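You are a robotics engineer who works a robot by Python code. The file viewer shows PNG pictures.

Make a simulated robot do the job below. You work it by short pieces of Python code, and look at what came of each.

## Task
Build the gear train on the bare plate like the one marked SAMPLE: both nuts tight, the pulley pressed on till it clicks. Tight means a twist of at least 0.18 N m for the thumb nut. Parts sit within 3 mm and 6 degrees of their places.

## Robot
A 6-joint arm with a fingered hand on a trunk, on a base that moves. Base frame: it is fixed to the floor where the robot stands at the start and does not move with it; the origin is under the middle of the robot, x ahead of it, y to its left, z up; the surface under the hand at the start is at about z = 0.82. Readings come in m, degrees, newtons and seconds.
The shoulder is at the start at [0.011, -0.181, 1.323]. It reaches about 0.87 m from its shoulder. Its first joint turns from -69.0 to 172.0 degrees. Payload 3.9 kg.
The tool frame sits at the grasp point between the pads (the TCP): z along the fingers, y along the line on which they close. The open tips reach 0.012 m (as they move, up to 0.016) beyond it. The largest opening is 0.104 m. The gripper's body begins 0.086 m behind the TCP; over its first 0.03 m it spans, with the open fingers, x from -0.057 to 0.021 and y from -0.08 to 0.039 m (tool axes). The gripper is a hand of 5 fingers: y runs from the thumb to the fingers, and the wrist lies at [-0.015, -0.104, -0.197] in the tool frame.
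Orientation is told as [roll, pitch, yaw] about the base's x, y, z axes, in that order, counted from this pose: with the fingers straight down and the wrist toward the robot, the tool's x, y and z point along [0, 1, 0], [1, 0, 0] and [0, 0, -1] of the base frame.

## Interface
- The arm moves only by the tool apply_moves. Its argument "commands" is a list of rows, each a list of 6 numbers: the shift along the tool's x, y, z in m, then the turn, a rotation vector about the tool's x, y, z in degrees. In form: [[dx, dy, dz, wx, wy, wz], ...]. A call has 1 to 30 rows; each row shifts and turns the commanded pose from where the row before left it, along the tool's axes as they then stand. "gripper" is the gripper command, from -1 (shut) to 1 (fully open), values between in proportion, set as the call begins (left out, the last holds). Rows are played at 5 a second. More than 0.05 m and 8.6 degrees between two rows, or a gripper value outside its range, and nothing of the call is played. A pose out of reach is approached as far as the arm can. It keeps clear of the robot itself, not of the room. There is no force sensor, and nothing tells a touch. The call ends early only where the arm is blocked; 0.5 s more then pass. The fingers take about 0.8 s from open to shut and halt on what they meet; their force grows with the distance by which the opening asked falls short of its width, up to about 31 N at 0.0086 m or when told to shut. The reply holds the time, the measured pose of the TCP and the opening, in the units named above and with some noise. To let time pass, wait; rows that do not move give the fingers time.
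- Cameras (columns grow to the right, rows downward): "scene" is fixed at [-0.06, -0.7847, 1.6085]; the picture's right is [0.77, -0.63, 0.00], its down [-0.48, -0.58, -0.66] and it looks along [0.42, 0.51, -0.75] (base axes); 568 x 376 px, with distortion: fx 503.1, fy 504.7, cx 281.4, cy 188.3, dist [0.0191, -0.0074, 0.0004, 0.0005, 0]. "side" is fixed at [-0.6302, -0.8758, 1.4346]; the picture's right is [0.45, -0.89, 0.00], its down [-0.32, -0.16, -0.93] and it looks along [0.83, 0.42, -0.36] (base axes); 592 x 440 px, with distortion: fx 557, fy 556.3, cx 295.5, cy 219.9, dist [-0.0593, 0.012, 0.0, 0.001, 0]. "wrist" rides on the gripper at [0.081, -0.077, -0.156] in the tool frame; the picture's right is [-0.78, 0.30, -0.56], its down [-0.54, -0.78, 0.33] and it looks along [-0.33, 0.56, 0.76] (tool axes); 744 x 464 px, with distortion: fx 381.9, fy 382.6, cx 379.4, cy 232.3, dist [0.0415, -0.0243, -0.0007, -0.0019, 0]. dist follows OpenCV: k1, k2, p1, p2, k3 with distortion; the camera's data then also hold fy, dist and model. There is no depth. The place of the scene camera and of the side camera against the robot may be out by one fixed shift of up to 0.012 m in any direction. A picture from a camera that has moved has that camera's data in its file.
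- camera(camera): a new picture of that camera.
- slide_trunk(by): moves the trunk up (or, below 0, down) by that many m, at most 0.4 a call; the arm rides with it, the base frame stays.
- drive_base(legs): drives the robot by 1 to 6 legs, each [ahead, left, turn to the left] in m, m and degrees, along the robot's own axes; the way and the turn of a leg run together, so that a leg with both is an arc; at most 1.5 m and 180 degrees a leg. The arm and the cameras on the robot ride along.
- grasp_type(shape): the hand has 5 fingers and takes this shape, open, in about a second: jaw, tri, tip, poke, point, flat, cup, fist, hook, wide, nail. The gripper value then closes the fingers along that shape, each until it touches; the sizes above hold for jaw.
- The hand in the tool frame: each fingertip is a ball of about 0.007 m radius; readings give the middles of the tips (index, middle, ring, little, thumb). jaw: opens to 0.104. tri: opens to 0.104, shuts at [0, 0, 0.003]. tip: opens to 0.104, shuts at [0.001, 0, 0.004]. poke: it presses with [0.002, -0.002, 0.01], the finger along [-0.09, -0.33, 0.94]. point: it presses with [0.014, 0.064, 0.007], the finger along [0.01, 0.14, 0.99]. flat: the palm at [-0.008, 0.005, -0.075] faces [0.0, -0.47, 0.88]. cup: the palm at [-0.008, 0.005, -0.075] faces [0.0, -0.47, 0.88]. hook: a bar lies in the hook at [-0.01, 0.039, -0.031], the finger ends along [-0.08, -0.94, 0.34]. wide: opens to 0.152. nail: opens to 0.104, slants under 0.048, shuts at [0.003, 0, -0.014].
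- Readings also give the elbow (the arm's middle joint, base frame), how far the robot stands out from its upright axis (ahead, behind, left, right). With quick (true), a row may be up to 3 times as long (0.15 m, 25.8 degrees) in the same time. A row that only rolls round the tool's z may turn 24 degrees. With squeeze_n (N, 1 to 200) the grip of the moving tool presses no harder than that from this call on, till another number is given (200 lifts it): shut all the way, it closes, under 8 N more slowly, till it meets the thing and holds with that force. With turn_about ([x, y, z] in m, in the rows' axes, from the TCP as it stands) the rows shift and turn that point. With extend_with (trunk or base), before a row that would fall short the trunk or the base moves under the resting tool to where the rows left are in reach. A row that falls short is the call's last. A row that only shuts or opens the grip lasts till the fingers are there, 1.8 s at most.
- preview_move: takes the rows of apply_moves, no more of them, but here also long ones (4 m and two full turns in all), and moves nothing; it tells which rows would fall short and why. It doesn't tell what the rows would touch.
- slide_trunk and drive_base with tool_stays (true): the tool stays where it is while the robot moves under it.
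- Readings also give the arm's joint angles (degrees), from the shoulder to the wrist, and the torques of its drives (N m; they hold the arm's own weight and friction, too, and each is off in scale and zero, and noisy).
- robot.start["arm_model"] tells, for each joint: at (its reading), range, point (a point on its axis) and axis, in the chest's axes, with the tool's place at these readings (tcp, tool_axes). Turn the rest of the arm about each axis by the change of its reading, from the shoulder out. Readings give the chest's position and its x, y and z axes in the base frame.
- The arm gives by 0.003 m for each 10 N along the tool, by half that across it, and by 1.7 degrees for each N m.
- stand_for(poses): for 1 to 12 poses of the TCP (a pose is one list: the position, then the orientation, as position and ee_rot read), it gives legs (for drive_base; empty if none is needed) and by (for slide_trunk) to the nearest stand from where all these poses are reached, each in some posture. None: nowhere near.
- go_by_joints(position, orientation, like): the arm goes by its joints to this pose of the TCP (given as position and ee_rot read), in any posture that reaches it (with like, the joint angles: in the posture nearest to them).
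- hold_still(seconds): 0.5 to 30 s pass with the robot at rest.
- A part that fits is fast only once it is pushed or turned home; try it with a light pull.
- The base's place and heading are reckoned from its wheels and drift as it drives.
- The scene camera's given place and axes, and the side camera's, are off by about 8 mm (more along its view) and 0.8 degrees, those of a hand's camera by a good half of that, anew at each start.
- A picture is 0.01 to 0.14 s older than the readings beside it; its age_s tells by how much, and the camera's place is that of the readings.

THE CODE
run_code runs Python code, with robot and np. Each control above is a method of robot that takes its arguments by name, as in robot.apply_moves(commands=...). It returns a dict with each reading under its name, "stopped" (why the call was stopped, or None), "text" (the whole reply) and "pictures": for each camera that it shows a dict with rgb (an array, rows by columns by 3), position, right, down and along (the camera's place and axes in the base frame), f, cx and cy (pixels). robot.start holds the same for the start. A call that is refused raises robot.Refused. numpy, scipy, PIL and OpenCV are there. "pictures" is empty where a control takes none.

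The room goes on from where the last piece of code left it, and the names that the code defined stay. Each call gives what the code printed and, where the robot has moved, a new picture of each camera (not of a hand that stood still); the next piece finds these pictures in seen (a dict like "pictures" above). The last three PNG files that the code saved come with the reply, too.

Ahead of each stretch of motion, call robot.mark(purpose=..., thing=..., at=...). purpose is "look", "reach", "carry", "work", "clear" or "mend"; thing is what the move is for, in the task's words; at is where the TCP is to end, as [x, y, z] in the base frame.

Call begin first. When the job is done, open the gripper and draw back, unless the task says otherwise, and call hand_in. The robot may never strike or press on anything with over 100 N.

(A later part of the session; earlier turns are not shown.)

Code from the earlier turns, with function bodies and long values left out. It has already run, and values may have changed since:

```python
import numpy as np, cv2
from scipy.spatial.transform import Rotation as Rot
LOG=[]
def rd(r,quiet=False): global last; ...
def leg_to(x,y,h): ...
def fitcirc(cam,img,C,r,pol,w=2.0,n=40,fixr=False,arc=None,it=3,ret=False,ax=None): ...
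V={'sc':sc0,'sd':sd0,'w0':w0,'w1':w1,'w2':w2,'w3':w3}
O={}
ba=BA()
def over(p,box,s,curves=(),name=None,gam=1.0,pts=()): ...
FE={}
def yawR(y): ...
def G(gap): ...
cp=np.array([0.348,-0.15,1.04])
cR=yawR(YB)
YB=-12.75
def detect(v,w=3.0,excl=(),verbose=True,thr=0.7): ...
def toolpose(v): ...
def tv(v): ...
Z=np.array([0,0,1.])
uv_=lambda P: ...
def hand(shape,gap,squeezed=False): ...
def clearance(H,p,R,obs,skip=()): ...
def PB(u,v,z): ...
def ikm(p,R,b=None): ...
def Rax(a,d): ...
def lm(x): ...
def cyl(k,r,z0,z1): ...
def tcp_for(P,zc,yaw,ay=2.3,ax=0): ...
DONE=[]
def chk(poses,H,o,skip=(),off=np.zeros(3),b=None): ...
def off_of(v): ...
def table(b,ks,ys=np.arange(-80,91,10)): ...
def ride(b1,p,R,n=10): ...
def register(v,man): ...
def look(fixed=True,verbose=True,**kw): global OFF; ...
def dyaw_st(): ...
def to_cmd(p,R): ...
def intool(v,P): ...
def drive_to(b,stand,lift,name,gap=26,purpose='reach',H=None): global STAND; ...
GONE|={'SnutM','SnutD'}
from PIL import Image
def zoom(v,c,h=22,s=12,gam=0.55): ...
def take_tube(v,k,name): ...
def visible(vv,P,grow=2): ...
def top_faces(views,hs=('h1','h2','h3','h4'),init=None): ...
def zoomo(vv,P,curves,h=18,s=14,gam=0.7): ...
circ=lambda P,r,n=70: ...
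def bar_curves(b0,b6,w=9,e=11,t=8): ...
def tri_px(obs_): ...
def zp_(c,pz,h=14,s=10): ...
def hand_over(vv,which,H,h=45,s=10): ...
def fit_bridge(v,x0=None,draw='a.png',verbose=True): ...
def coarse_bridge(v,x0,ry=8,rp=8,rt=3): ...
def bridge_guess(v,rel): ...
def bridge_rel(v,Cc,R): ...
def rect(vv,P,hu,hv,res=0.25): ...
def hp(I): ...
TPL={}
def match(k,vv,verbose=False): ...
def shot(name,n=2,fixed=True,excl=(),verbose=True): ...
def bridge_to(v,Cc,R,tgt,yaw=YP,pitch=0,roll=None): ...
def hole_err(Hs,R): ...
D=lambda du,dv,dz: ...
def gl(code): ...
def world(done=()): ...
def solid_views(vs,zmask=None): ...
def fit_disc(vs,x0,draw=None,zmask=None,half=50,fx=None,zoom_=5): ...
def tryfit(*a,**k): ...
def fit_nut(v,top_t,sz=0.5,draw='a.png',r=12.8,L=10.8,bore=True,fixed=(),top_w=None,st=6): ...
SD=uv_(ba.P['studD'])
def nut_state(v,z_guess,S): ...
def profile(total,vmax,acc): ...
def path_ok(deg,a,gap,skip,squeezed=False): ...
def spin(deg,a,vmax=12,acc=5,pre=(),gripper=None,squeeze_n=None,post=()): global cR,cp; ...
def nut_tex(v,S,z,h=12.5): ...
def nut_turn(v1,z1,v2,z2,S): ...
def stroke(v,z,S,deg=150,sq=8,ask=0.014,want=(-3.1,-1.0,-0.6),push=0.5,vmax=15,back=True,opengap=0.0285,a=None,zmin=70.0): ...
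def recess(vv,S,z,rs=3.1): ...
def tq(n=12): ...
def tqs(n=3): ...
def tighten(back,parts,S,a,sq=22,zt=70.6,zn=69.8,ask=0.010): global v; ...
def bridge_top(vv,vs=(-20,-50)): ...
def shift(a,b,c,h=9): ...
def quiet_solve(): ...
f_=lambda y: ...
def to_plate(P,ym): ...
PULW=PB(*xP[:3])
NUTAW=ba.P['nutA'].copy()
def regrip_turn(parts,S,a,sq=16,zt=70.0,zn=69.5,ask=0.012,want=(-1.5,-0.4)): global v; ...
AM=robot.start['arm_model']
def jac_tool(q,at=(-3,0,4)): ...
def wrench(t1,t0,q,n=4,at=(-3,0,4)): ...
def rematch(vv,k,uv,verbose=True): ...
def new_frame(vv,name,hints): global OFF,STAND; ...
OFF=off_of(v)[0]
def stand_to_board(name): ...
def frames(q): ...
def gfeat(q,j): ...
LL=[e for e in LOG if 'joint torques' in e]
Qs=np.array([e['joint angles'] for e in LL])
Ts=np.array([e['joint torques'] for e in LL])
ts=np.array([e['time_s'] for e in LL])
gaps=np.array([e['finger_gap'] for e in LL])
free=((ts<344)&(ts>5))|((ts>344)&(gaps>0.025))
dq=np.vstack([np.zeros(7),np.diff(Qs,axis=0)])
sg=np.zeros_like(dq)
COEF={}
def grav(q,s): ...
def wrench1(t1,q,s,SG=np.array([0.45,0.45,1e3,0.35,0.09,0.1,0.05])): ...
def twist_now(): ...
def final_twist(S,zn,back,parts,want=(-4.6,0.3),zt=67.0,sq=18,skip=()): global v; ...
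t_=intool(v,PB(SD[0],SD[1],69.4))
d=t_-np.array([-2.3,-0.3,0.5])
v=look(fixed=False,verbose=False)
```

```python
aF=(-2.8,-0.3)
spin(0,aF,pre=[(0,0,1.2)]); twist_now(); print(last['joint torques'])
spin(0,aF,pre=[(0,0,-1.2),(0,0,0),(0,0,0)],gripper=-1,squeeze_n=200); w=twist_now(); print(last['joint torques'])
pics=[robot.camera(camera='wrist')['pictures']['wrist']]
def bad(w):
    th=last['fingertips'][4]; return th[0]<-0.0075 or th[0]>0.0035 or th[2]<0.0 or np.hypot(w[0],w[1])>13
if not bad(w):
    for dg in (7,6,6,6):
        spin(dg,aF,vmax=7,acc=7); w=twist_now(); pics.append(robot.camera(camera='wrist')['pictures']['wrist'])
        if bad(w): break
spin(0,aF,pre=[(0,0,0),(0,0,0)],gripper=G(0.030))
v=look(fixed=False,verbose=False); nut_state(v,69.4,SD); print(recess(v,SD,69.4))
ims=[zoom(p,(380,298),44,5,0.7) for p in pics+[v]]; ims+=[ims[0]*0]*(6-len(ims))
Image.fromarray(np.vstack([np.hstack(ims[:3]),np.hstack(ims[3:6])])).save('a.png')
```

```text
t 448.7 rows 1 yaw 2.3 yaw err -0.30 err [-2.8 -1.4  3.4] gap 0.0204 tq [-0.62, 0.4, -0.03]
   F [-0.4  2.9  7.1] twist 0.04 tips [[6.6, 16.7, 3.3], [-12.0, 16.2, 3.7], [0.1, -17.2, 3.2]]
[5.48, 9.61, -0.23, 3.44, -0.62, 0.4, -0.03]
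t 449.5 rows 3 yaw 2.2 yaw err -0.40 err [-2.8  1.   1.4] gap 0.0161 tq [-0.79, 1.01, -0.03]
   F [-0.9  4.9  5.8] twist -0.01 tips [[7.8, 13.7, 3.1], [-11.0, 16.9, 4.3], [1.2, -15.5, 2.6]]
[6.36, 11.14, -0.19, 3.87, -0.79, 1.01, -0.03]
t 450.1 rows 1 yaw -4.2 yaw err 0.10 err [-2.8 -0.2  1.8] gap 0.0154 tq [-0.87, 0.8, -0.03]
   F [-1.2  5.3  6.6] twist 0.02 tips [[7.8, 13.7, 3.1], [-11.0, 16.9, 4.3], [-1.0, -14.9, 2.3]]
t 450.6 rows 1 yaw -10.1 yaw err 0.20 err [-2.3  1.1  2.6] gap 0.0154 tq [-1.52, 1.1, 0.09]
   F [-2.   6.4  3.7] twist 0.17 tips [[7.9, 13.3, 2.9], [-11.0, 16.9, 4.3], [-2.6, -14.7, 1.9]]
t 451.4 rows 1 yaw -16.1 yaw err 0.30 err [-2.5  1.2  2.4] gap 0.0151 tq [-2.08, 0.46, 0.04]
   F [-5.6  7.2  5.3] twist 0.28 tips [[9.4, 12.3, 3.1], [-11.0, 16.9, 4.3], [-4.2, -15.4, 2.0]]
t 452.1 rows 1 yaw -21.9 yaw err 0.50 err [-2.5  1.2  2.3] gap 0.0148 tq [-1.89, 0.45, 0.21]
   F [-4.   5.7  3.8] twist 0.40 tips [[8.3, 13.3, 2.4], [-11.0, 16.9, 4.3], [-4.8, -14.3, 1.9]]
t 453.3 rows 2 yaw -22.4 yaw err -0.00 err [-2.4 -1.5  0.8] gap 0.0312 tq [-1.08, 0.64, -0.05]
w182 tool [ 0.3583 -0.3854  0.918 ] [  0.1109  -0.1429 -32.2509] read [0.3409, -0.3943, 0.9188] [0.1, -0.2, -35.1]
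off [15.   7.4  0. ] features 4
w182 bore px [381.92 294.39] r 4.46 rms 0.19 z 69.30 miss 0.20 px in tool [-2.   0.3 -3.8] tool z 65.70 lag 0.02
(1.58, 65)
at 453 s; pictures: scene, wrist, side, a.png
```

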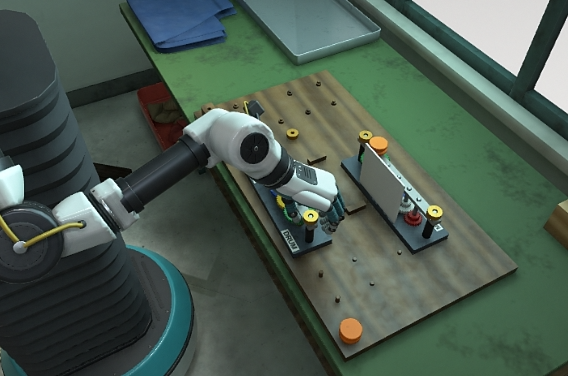

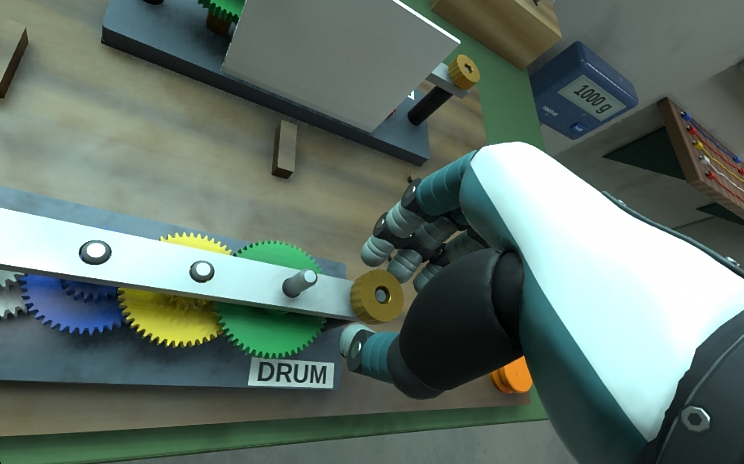

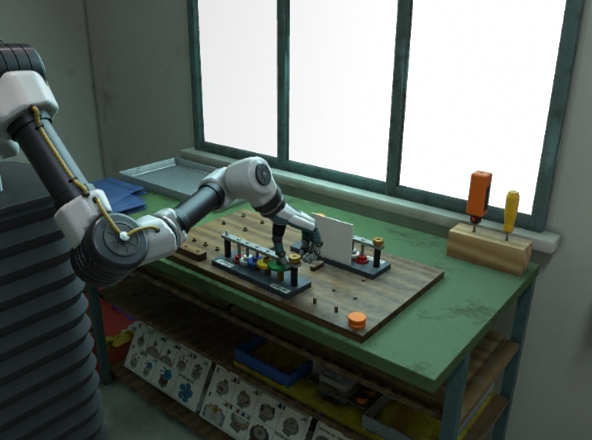

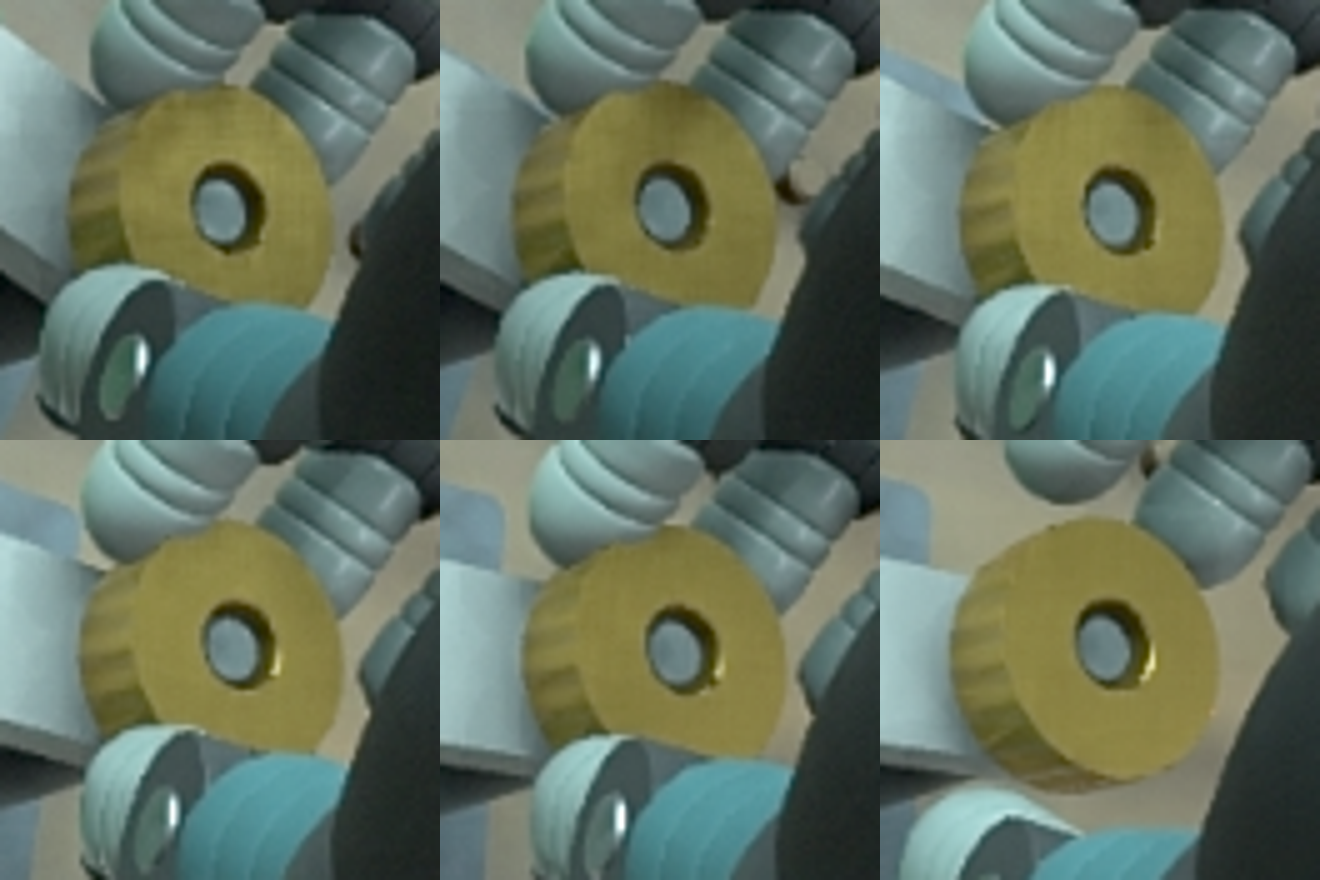

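```python
DONE.append('nutB')
_w4=world
def world(done=()):
    o=_w4(done)
    if 'nutB' in done: o['nutD']=cyl('studD',13,57,69.6)
    if 'nutA' in done: o['nutM']=cyl('studM',13,57,69.6)
    for k,r_,kk in (('nutA',13,'nutA2'),('pul',19,'pul2')):
        if k not in done: o[k]=cyl(kk,r_,-16,uv_(ba.P[kk])[2])
    return o
def odo(P): return to_cmd(P,np.eye(3))[0]
# static parts in the plate's present frame, through the odometry frame of stand s6
def via_odo(Pw):
    s6=ba.st['s6']; cam=None
    p_,R_=V['w149']['cmd']; tp,tR=toolpose('w149'); Rz=Rax(Z,-0.38); po=p_+Rz@(Pw-tp)
    return cp+OFF+Rax(Z,dyaw_st())@(po-cp)
ba.P['pul2']=via_odo(PULW); ba.P['nutA2']=via_odo(NUTAW); print(uv_(ba.P['pul2']),uv_(ba.P['nutA2']),dyaw_st())
OBS=world(DONE)
for k in ('studM','drum','nutA2','pul2'): ba.P['o_'+k]=odo(ba.P[k]); print(k,ba.P['o_'+k])
ys=np.arange(-100,111,10)
for b in [(-0.072,0.135,0,0),(-0.085,0.135,1,0),(-0.09,0.135,3,0),(-0.07,0.135,4,0)]:
    table(b,[('o_studM',63,80),('o_nutA2',-4,40),('o_pul2',-4,40),('o_drum',75,105)],ys)
for y in range(-100,111,15):
    p,R=tcp_for(ba.P['studM'],66.5,y,ay=-0.5,ax=-3)
    c1=clearance(hand('jaw',29),p,R,OBS,('studM','slB'))[0]; print(y,round(c1[0],1),c1[1:],end='; ')
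```

```text
[ -17.7 -264.6    6.2] [ 96.1 191.3   0.2] 2.9085669514432135
studM [ 0.3989 -0.1859  0.9204]
drum [ 0.3531 -0.3549  0.9284]
nutA2 [ 0.5072 -0.1598  0.8524]
pul2 [ 0.2746 -0.5681  0.8584]
(-0.072, 0.135, 0, 0)
        -100 -90 -80 -70 -60 -50 -40 -30 -20 -10   0  10  20  30  40  50  60  70  80  90 100 110
o_studM   0   5   8   6   5   5   7   9  12  17  23  29  33  34  36  36  32  27  21  14   7   1
o_nutA2 -50   5   7   7   7   8  10  12  15  17  20  24  28  32  35  37  34  30  15 -50 -50 -50
o_pul2   31  35  40  41  39  35  30 -50  24  24 -16  18 -50 -50 -50 -50 -50 -50 -50 -50 -50 -50
o_drum    0   4   8  12  17  22  29  35  34  27  20  15  16  21  27  32  36  31  21  12   4  -3
(-0.085, 0.135, 1, 0)
        -100 -90 -80 -70 -60 -50 -40 -30 -20 -10   0  10  20  30  40  50  60  70  80  90 100 110
o_studM   0   5   9   9   8   8   9  12  15  20  25  31  35  36  38  36  33  27  21  14   8   1
o_nutA2 -50 -50   8   9   9  10  12  14  17  19  23  26  30  33  36  38  36  26 -50 -50 -50 -50
o_pul2   27  35  40  41  39  36  31 -50  25  25 -18  15 -50 -50 -50 -50 -50 -50 -50 -50 -50 -50
o_drum    1   4   8  13  17  23  29  36  36  29  23  20  20  24  29  33  36  30  20  11   4  -2
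(-0.09, 0.135, 3, 0)
        -100 -90 -80 -70 -60 -50 -40 -30 -20 -10   0  10  20  30  40  50  60  70  80  90 100 110
o_studM  -1   4   8  12  12  12  13  15  19  23  29  34  34  35  38  39  35  30  23  16   9   3
o_nutA2 -50 -50  11  11  12  13  15  17  20  22  25  29  33  37  39  40  36  27 -50 -50 -50 -50
o_pul2   27  34  39  38  35  31  26  22 -50  -8 -17 -52 -50 -50 -50 -50 -50 -50 -50 -50 -50 -50
o_drum    0   4   8  12  17  23  30  36  28  18   3 -50 -50  10  21  28  33  34  23  13   5  -1
(-0.07, 0.135, 4, 0)
        -100 -90 -80 -70 -60 -50 -40 -30 -20 -10   0  10  20  30  40  50  60  70  80  90 100 110
o_studM  -3   1   6  10  11  11  12  15  19  24  29  29  29  31  33  36  39  35  28  20  12   4
o_nutA2 -50  13  12  13  13  15  16  17  19  21  25  28  33  37  42  39  36  31  26   0 -50 -50
o_pul2   30  35  34  30  24  16   4 -50   2   4 -36 -47 -50 -50 -50 -50 -50 -50 -50 -50 -50 -50
o_drum   -3   1   5  11  17  24  28  14 -50 -50 -50 -50 -50 -50 -50   9  22  29  30  19   9   1
-100 3.0 ('index', 'bridge'); -85 3.0 ('middle', 'bridge'); -70 3.0 ('middle', 'bridge'); -55 3.0 ('middle', 'bridge'); -40 3.2 ('middle', 'bridge'); -25 5.0 ('middle', 'bridge'); -10 7.5 ('middle', 'bridge'); 5 8.3 ('index', 'bridge'); 20 5.8 ('index', 'bridge'); 35 4.5 ('index', 'bridge'); 50 5.2 ('thumb', 'bridge'); 65 3.5 ('thumb', 'bridge'); 80 3.1 ('thumb', 'bridge'); 95 3.1 ('thumb', 'bridge'); 110 3.1 ('thumb', 'bridge');
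at 453 s; pictures: none, as the robot has not moved
```

```python
import inspect
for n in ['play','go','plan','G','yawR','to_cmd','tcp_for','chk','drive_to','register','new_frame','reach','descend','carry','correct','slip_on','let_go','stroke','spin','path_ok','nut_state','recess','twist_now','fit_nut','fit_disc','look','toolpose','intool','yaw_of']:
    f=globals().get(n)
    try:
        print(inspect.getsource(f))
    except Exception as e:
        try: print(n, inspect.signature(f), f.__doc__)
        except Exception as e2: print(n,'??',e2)
```

```text
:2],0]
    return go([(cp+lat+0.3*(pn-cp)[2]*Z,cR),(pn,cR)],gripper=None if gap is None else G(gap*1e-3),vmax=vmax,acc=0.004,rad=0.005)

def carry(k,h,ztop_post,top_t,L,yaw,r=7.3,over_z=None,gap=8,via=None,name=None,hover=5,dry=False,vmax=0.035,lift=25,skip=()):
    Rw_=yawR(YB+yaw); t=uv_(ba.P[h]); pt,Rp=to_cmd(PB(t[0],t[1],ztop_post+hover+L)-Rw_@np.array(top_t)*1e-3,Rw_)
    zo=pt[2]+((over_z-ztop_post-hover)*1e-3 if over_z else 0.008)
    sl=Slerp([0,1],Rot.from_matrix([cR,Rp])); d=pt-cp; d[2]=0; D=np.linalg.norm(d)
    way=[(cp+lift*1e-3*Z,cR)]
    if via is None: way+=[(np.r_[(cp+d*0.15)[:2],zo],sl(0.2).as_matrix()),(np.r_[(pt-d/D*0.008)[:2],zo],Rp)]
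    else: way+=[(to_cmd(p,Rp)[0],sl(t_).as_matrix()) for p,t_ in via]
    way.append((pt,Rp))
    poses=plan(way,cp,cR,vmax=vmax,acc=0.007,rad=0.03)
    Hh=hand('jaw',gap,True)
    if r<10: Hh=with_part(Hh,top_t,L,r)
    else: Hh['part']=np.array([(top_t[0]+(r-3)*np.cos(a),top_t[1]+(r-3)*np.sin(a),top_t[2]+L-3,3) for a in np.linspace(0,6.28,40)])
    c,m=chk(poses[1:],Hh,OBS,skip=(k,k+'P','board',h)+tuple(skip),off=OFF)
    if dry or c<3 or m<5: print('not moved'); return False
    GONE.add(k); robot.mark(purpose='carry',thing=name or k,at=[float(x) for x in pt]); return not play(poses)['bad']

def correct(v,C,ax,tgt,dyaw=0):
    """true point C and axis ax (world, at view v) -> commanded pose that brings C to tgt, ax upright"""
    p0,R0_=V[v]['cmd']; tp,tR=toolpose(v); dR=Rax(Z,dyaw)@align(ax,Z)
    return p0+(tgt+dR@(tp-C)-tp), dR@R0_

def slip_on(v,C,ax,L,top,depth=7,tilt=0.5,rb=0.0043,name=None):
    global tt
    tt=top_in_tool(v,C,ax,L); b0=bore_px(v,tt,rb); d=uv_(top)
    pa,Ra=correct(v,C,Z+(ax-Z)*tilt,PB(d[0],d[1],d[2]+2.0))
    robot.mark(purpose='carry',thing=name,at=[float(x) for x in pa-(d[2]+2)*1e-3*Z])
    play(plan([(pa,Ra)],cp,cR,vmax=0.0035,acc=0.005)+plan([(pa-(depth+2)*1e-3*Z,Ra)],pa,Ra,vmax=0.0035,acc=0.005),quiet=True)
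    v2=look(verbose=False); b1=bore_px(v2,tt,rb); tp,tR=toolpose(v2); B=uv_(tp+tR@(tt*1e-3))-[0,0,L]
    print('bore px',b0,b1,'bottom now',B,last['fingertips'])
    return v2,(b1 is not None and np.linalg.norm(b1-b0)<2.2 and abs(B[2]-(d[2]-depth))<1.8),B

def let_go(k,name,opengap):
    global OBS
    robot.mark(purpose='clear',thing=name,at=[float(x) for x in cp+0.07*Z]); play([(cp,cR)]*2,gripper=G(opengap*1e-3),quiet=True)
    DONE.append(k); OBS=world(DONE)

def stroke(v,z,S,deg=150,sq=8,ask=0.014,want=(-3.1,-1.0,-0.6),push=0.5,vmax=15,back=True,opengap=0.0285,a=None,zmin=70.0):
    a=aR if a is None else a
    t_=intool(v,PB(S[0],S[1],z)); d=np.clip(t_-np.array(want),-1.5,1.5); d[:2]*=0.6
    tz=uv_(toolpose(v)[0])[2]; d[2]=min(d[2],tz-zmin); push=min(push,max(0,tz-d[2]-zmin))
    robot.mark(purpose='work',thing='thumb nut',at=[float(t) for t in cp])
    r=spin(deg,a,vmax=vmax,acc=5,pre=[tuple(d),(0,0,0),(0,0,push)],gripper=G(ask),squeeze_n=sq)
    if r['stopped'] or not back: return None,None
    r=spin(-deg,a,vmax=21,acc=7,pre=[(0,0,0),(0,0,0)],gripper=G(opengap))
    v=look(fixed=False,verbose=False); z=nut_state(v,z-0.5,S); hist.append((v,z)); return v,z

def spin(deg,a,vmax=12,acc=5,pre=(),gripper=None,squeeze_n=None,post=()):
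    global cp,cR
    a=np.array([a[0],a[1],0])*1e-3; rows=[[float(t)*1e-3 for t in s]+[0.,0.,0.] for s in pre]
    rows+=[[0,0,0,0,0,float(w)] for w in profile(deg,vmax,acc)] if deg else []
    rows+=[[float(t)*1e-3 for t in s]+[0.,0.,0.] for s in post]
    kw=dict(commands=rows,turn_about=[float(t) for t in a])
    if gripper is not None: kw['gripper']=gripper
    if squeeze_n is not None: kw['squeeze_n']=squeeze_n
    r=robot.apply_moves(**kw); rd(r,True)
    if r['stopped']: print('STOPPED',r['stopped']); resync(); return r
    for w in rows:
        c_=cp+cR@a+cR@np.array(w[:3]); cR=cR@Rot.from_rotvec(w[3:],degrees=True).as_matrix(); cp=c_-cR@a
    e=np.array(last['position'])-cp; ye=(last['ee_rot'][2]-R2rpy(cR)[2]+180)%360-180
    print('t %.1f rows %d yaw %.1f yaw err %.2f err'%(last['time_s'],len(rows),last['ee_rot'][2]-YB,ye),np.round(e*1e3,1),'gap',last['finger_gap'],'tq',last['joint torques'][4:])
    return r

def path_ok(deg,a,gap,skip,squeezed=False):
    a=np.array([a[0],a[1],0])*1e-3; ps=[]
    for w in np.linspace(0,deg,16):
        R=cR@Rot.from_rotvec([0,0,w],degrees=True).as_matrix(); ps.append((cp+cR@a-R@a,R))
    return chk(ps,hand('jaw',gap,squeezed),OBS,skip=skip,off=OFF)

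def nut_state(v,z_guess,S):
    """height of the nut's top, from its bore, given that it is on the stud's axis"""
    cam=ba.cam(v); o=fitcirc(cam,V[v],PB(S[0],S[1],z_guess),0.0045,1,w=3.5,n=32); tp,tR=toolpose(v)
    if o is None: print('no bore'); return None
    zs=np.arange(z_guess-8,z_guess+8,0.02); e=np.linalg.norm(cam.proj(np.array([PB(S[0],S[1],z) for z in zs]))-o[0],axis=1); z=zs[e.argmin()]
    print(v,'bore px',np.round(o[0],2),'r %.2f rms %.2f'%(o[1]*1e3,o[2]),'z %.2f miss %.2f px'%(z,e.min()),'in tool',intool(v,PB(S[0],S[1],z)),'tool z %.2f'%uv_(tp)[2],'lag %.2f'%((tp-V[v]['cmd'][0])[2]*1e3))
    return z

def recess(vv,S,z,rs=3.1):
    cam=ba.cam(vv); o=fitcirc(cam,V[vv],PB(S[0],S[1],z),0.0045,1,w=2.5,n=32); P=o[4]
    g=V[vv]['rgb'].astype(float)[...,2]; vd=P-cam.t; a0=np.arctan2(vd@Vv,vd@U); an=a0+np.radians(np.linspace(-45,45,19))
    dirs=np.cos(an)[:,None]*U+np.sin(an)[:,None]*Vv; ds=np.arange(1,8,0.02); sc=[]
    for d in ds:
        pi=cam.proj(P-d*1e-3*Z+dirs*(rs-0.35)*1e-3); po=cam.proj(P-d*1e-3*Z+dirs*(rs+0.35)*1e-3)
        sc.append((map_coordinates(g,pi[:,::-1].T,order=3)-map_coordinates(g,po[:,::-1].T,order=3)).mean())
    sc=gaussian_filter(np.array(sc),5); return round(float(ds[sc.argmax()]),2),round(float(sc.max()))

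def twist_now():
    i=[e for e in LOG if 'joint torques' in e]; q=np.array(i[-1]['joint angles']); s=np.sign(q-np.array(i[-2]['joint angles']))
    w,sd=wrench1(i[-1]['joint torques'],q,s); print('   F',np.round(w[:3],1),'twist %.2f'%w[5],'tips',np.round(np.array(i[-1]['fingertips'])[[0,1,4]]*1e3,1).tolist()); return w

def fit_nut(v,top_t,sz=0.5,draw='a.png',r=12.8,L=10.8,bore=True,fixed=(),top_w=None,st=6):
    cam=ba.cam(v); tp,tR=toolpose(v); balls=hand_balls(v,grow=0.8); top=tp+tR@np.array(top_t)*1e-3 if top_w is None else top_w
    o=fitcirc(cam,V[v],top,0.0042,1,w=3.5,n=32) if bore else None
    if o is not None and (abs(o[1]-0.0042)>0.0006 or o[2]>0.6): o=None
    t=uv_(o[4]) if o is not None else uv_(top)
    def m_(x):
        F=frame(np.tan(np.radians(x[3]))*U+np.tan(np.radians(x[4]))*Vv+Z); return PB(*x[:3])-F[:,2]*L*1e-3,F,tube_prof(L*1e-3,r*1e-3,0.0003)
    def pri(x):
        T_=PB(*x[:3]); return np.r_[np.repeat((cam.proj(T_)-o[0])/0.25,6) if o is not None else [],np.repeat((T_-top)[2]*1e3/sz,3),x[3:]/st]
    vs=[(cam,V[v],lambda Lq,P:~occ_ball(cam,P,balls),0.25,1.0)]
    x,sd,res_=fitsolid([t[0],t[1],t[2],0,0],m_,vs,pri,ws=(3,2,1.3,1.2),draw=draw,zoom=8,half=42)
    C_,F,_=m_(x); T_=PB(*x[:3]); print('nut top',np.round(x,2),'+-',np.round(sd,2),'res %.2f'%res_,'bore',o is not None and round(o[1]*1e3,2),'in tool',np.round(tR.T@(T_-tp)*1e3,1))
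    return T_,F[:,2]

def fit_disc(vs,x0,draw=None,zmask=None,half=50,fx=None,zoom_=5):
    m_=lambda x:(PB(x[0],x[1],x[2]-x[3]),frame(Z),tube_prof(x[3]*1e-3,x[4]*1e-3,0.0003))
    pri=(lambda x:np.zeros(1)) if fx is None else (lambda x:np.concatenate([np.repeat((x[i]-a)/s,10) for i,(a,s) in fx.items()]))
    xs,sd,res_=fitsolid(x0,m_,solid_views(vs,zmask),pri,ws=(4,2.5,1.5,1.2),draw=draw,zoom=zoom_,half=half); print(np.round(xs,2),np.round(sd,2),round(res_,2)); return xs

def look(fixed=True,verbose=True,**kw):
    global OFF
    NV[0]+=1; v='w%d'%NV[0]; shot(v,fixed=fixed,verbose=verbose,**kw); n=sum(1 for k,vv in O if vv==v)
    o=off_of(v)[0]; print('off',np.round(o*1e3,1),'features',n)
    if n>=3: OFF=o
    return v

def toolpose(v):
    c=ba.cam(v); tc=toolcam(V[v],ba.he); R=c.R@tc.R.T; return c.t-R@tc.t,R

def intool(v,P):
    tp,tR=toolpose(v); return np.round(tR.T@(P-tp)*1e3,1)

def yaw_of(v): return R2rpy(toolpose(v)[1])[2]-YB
at 453 s; pictures: none, as the robot has not moved
```

```python
for c,n in (('scene','a.png'),('side','b.png'),('wrist','c.png')):
    p=robot.camera(camera=c)['pictures'][c]
    im=Image.fromarray(p['rgb']); im.resize((im.width*2,im.height*2),Image.BICUBIC).save(n)
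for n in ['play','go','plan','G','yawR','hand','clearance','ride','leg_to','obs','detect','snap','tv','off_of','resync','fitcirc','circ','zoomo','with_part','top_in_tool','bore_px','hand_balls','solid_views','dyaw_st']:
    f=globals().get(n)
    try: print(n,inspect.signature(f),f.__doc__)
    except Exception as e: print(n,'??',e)
print(list(OBS.keys()))
print({k:tuple(np.round(uv_(ba.P[k]),1)) for k in ba.P if k not in GONE})
print([k for k in FE if k not in GONE], {k:FE[k] for k in FE if k not in GONE})
print({k:(np.round(s[:3]*1e3,1).tolist(),np.round(np.degrees(s[3:]),2).tolist()) for k,s in ba.st.items()})
```

```text
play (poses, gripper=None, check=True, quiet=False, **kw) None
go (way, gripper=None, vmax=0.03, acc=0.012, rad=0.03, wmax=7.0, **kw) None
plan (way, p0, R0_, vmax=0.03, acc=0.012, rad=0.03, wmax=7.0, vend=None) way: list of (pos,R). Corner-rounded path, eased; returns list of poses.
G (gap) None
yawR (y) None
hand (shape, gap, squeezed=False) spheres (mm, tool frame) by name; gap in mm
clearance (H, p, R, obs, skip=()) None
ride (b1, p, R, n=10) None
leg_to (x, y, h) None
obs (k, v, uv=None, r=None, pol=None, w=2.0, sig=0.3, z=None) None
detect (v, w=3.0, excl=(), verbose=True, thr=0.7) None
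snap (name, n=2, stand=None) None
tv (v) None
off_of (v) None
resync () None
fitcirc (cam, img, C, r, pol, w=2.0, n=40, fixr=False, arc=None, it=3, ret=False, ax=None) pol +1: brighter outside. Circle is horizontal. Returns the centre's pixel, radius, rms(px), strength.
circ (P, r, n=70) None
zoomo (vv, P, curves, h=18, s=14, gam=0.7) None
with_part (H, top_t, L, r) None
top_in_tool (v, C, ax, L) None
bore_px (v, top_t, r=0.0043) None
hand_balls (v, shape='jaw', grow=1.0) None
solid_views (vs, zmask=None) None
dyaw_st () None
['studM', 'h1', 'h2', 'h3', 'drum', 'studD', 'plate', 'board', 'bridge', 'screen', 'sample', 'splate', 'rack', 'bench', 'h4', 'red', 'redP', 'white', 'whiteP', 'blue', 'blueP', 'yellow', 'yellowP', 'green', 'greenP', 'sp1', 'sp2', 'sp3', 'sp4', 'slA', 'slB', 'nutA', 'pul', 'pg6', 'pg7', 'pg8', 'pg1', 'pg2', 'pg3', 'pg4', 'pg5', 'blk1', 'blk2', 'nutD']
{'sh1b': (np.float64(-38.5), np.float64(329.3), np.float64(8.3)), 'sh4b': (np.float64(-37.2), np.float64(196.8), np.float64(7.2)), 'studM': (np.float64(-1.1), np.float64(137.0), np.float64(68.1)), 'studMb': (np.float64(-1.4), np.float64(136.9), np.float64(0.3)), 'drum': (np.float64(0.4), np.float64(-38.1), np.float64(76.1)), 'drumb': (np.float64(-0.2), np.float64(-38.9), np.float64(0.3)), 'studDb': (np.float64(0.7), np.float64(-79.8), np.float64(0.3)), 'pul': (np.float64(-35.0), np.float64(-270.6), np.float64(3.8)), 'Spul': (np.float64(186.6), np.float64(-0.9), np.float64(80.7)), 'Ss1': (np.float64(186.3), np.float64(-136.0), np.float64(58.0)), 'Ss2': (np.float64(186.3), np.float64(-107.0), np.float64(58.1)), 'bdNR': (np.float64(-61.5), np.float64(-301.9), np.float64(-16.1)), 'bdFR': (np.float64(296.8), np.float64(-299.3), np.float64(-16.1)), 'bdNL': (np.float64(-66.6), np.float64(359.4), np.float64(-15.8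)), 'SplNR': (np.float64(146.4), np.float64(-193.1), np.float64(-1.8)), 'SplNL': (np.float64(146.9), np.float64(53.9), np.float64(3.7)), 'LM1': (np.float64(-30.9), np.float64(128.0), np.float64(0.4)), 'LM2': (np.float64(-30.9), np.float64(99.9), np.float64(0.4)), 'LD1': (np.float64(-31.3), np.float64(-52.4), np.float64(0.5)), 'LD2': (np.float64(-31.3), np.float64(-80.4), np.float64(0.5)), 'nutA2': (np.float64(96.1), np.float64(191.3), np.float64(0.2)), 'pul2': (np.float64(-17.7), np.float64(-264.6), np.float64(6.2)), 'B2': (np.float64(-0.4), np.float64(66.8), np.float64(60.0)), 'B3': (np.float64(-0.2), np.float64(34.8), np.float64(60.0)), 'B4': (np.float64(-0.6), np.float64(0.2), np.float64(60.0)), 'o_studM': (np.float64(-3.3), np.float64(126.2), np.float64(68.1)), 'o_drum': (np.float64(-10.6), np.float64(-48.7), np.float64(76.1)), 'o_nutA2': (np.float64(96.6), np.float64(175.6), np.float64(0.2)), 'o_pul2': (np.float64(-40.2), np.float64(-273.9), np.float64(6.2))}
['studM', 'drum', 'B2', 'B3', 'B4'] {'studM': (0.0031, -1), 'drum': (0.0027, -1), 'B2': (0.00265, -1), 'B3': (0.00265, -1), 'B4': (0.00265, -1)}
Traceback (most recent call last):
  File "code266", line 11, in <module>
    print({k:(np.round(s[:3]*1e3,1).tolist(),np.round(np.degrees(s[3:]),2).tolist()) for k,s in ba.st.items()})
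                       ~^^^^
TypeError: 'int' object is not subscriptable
at 453 s; pictures: a.png, b.png, c.png
```

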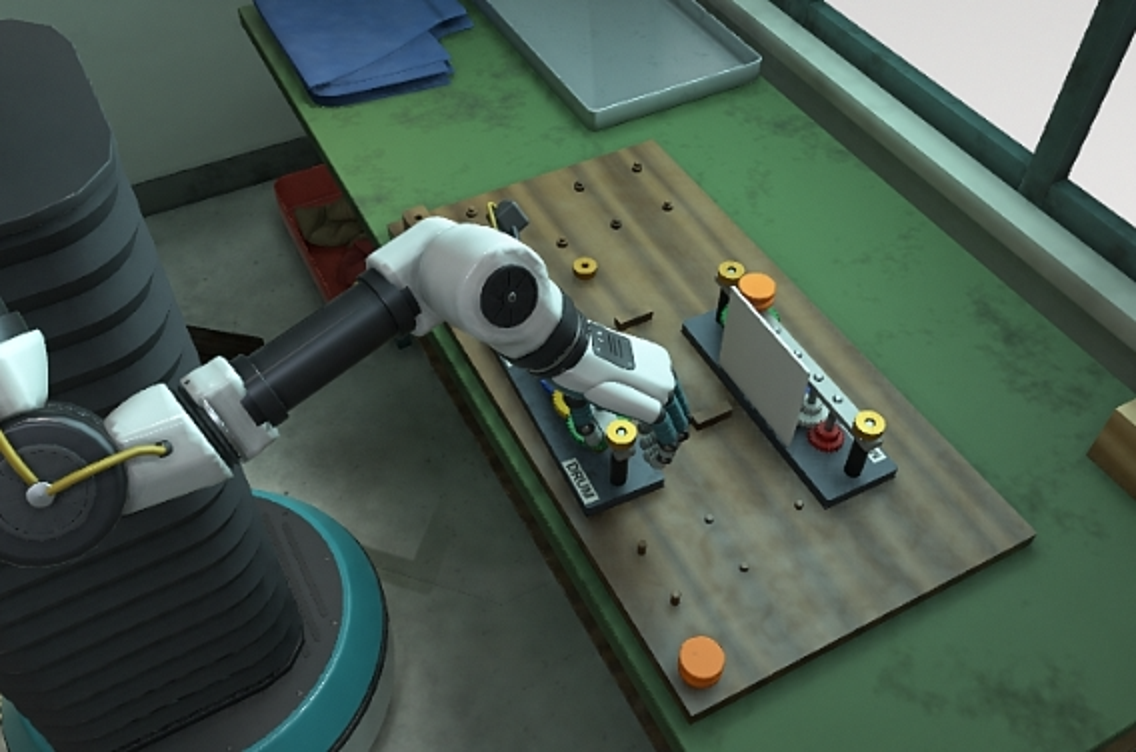

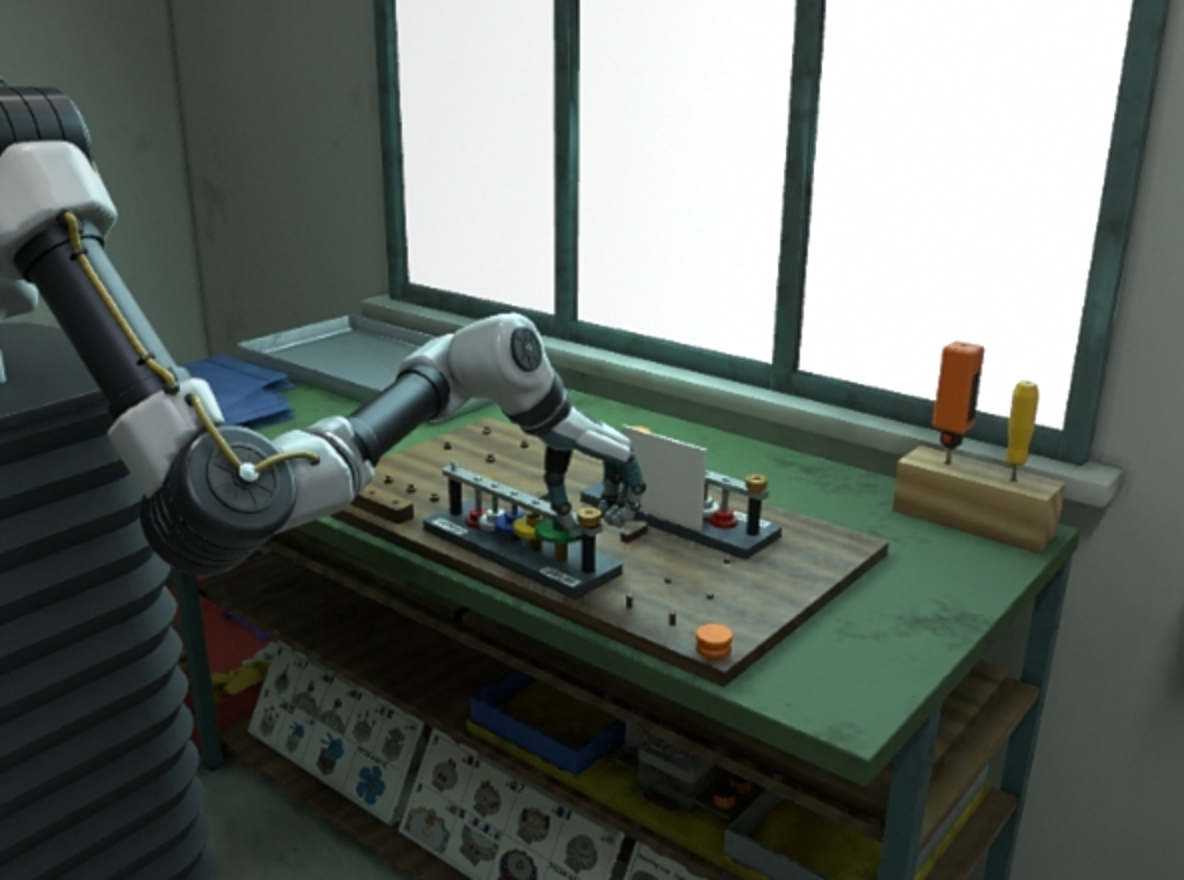

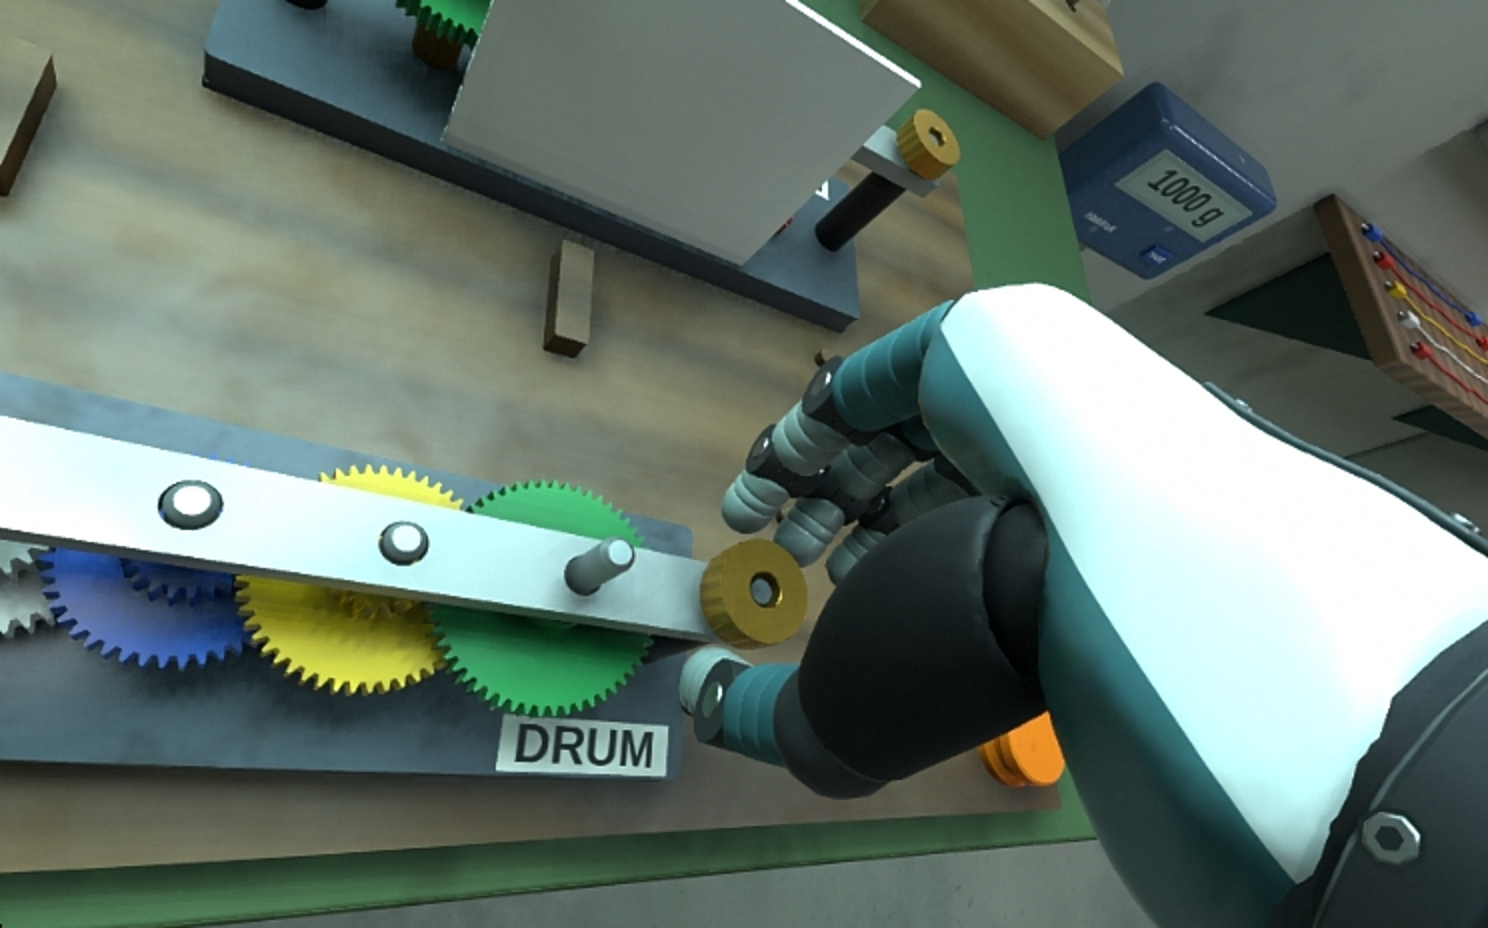

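```python
bM=(-0.085,0.135,1.0)
pu=cp+0.042*Z; rp=ride(bM,pu,cR); print([tuple(np.round(uv_(p+OFF))) for p,R in rp]); print(min(clearance(hand('jaw',30),p+OFF,R,OBS)[0] for p,R in rp))
print(chk([(cp+t*Z,cR) for t in np.linspace(0,0.042,12)],hand('jaw',30),OBS,skip=('nutD','studD'),off=OFF))
print(leg_to(*bM), 0.98*bM[0]-0.198*bM[1])
ys=np.arange(-90,101,10)
print('     ',' '.join('%3d'%y for y in ys))
for nm,P,zs in (('studM',ba.P['studM'],(66,100)),('nutA',ba.P['nutA2'],(0,60)),('pul',ba.P['pul2'],(0,60)),('drum',ba.P['drum'],(80,120))):
    t=uv_(P); row=[]
    for y in ys:
        row.append(min(float(ikm(*to_cmd(PB(t[0],t[1],z),yawR(YB+y)),b=bM+(0,))[0]) for z in zs))
    print('%-5s'%nm,' '.join('%3d'%m for m in row))
```

```text
[(np.float64(1.0), np.float64(-77.0), np.float64(108.0)), (np.float64(3.0), np.float64(-68.0), np.float64(108.0)), (np.float64(4.0), np.float64(-59.0), np.float64(108.0)), (np.float64(5.0), np.float64(-49.0), np.float64(108.0)), (np.float64(6.0), np.float64(-40.0), np.float64(108.0)), (np.float64(7.0), np.float64(-30.0), np.float64(108.0)), (np.float64(7.0), np.float64(-19.0), np.float64(108.0)), (np.float64(7.0), np.float64(-9.0), np.float64(108.0)), (np.float64(7.0), np.float64(2.0), np.float64(108.0)), (np.float64(6.0), np.float64(12.0), np.float64(108.0))]
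(23.87179450420454, 'thumb', 'drum')
rows 12 clear (2.2, 'middle', 'bridge') at 0 ik min 34 at 11
(2.2000521212611512, 34.32432505151071)
[-0.07520608123108628, -0.003531647701552305, 11.8] -0.11003
      -90 -80 -70 -60 -50 -40 -30 -20 -10   0  10  20  30  40  50  60  70  80  90 100
studM   1   5  10   8   8   9  11  14  18  23  29  32  33  35  35  32  27  21  14   8
nutA  -50   8   8   9  10  11  13  15  18  21  25  28  32  34  37  34  30   6 -50 -50
pul    31  36  38  36  32   1   0  20   0  -8  18 -50 -50 -50 -50 -50 -50 -50 -50 -50
drum    1   5   9  14  19  25  32  34  27  20  15  14  18  25  30  34  33  22  13   5
at 453 s; pictures: none, as the robot has not moved
```

```python
robot.mark(purpose='clear',thing='thumb nut',at=[float(x) for x in cp+0.042*Z])
v=drive_to(bM,'s9',42,'second thumb nut',gap=30)
im=Image.fromarray(V[v]['rgb']); im.resize((im.width*2,im.height*2),Image.BICUBIC).save('a.png')
```

```text
[(np.float64(-11.9), np.float64(-87.8), np.float64(107.7)), (np.float64(-7.8), np.float64(-59.8), np.float64(107.7)), (np.float64(-6.1), np.float64(-29.8), np.float64(107.7)), (np.float64(-6.7), np.float64(1.8), np.float64(107.7))]
(23.87179450420454, 'thumb', 'drum')
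t 454.4 p [0.3404, -0.3948, 0.9602] e [0.1, -0.2, -35.1] err mm [-2.9 -2.   0.2] gap 0.0312 q [-2.7, 46.0, 0.0, 111.6, 23.0, -73.1, 41.1] tq [6.61, 10.96, -0.27, 4.96, -1.07, 0.43, -0.07]
None [-0.0847, 0.1305, 1.1] [0.364, -0.3088, 0.9601] [-0.2, -0.4, -23.4]
{'studM': (np.float64(75.0), np.float64(212.0)), 'drum': (np.float64(409.0), np.float64(337.0)), 'B2': (np.float64(232.0), np.float64(278.0)), 'B3': (np.float64(288.0), np.float64(300.0)), 'B4': (np.float64(341.0), np.float64(321.0))}
at 456 s; pictures: scene, wrist, side, a.png
```

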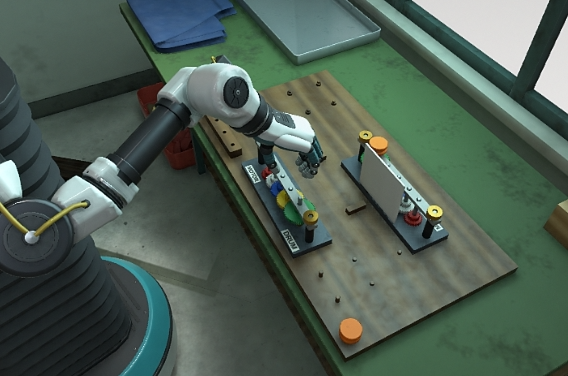

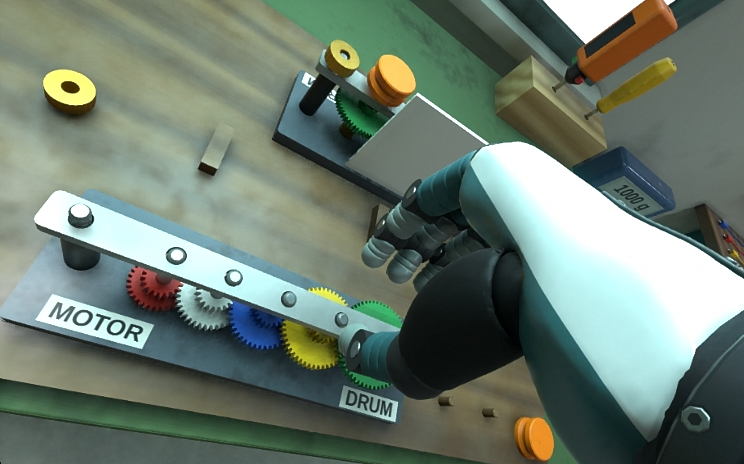

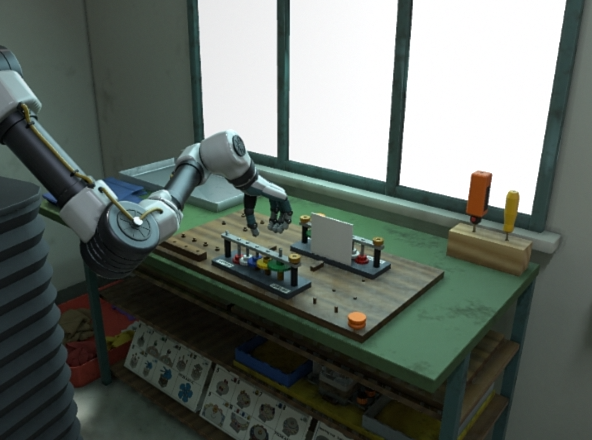

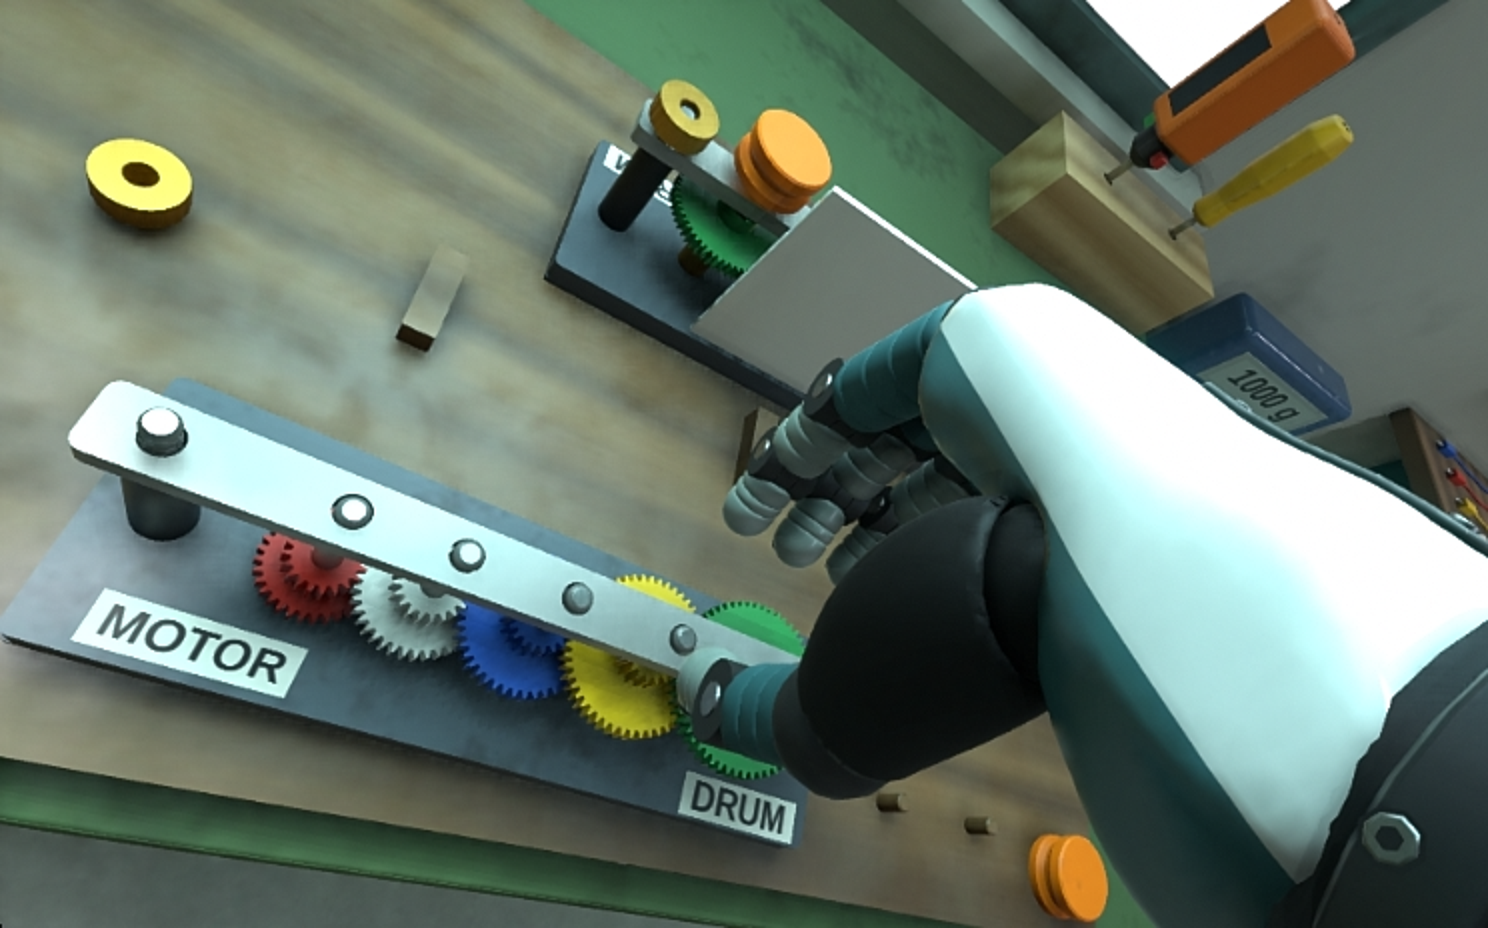

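```python
cam=ba.cam(v); print({k:np.round(cam.proj(ba.P[k])).tolist() for k in ('LM1','LM2','LD1','LD2','nutA2','pul2')})
register(v,{'studM':(79.5,211.5),'B2':(233.5,276.5),'B3':(288.5,298.5),'B4':(341,319)})
for k in TPL: print(k,match(k,v,True))
quiet_solve(); detect(v); quiet_solve(); tv(v)
print([(k,np.round(O[(k,w_)]-ba.cam(v).proj(ba.P[k]),2).tolist()) for k,w_ in O if w_==v]); OFF=off_of(v)[0]; print('OFF',OFF*1e3, dyaw_st())
cam=ba.cam(v); print({k:np.round(cam.proj(ba.P[k]),1).tolist() for k in ('LM1','LM2','LD1','LD2','nutA2','pul2')})
t=uv_(ba.P['nutA2']); o=fitcirc(cam,V[v],PB(t[0],t[1],-1.1),0.0044,1,w=3.5,n=32); print(o[:3],uv_(o[4]))
```

```text
{'LM1': [64.0, 315.0], 'LM2': [122.0, 332.0], 'LD1': [352.0, 401.0], 'LD2': [384.0, 410.0], 'nutA2': [71.0, 88.0], 'pul2': [545.0, 443.0]}
he [ 2.18   5.25   1.33   0.251  0.1   -0.011] +- [0.12  0.11  0.18  0.018 0.018 0.02 ]
w183 dpose [0.09 0.69 0.73] [-0.057 -0.022  0.888] studM:0.09 B2:0.11
he [ 2.18   5.26   1.33   0.251  0.1   -0.01 ] +- [0.12  0.11  0.18  0.018 0.018 0.02 ]
stand [ 8.6 12.6  0.1] [-0.    0.    2.73]
w183 tool [ 0.3762 -0.2998  0.9607] [ -0.0971  -0.4241 -20.5593] read [0.364, -0.3088, 0.9601] [-0.2, -0.4, -23.4]
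LM1 w183 [0.05 0.08] 0.98 | LM1 [0.054  0.0789]
LM2 w183 [0.   0.06] 0.97 | LM2 [0.0031 0.0553]
LD1 w183 [-0.3   0.06] 0.98 | LD1 [-0.2967  0.0567]
LD2 w183 [-0.33  0.03] 0.97 | LD2 [-0.3254  0.0305]
w183 dpose [-0.04  0.04  0.26] [ 0.012 -0.003  0.013] studM:0.01 B2:0.01
w183 tool [ 0.3764 -0.2998  0.9607] [ -0.0982  -0.4092 -20.4596] read [0.364, -0.3088, 0.9601] [-0.2, -0.4, -23.4]
[('LM1', [-0.02, -0.04]), ('LM2', [0.02, -0.02]), ('LD1', [-0.02, 0.03]), ('LD2', [0.02, 0.0]), ('studM', [0.03, 0.05]), ('B2', [-0.05, -0.03])]
OFF [12.3932  9.0018  0.578 ] 2.827913692584401
{'LM1': [67.9, 313.1], 'LM2': [125.9, 330.3], 'LD1': [353.8, 398.6], 'LD2': [384.8, 408.0], 'nutA2': [73.8, 87.4], 'pul2': [545.4, 440.6]}
(array([69.8676, 86.7801]), np.float64(0.004547773303861934), 0.1159901261765949) [ 95.8 193.4  -0.9]
at 456 s; pictures: none, as the robot has not moved
```

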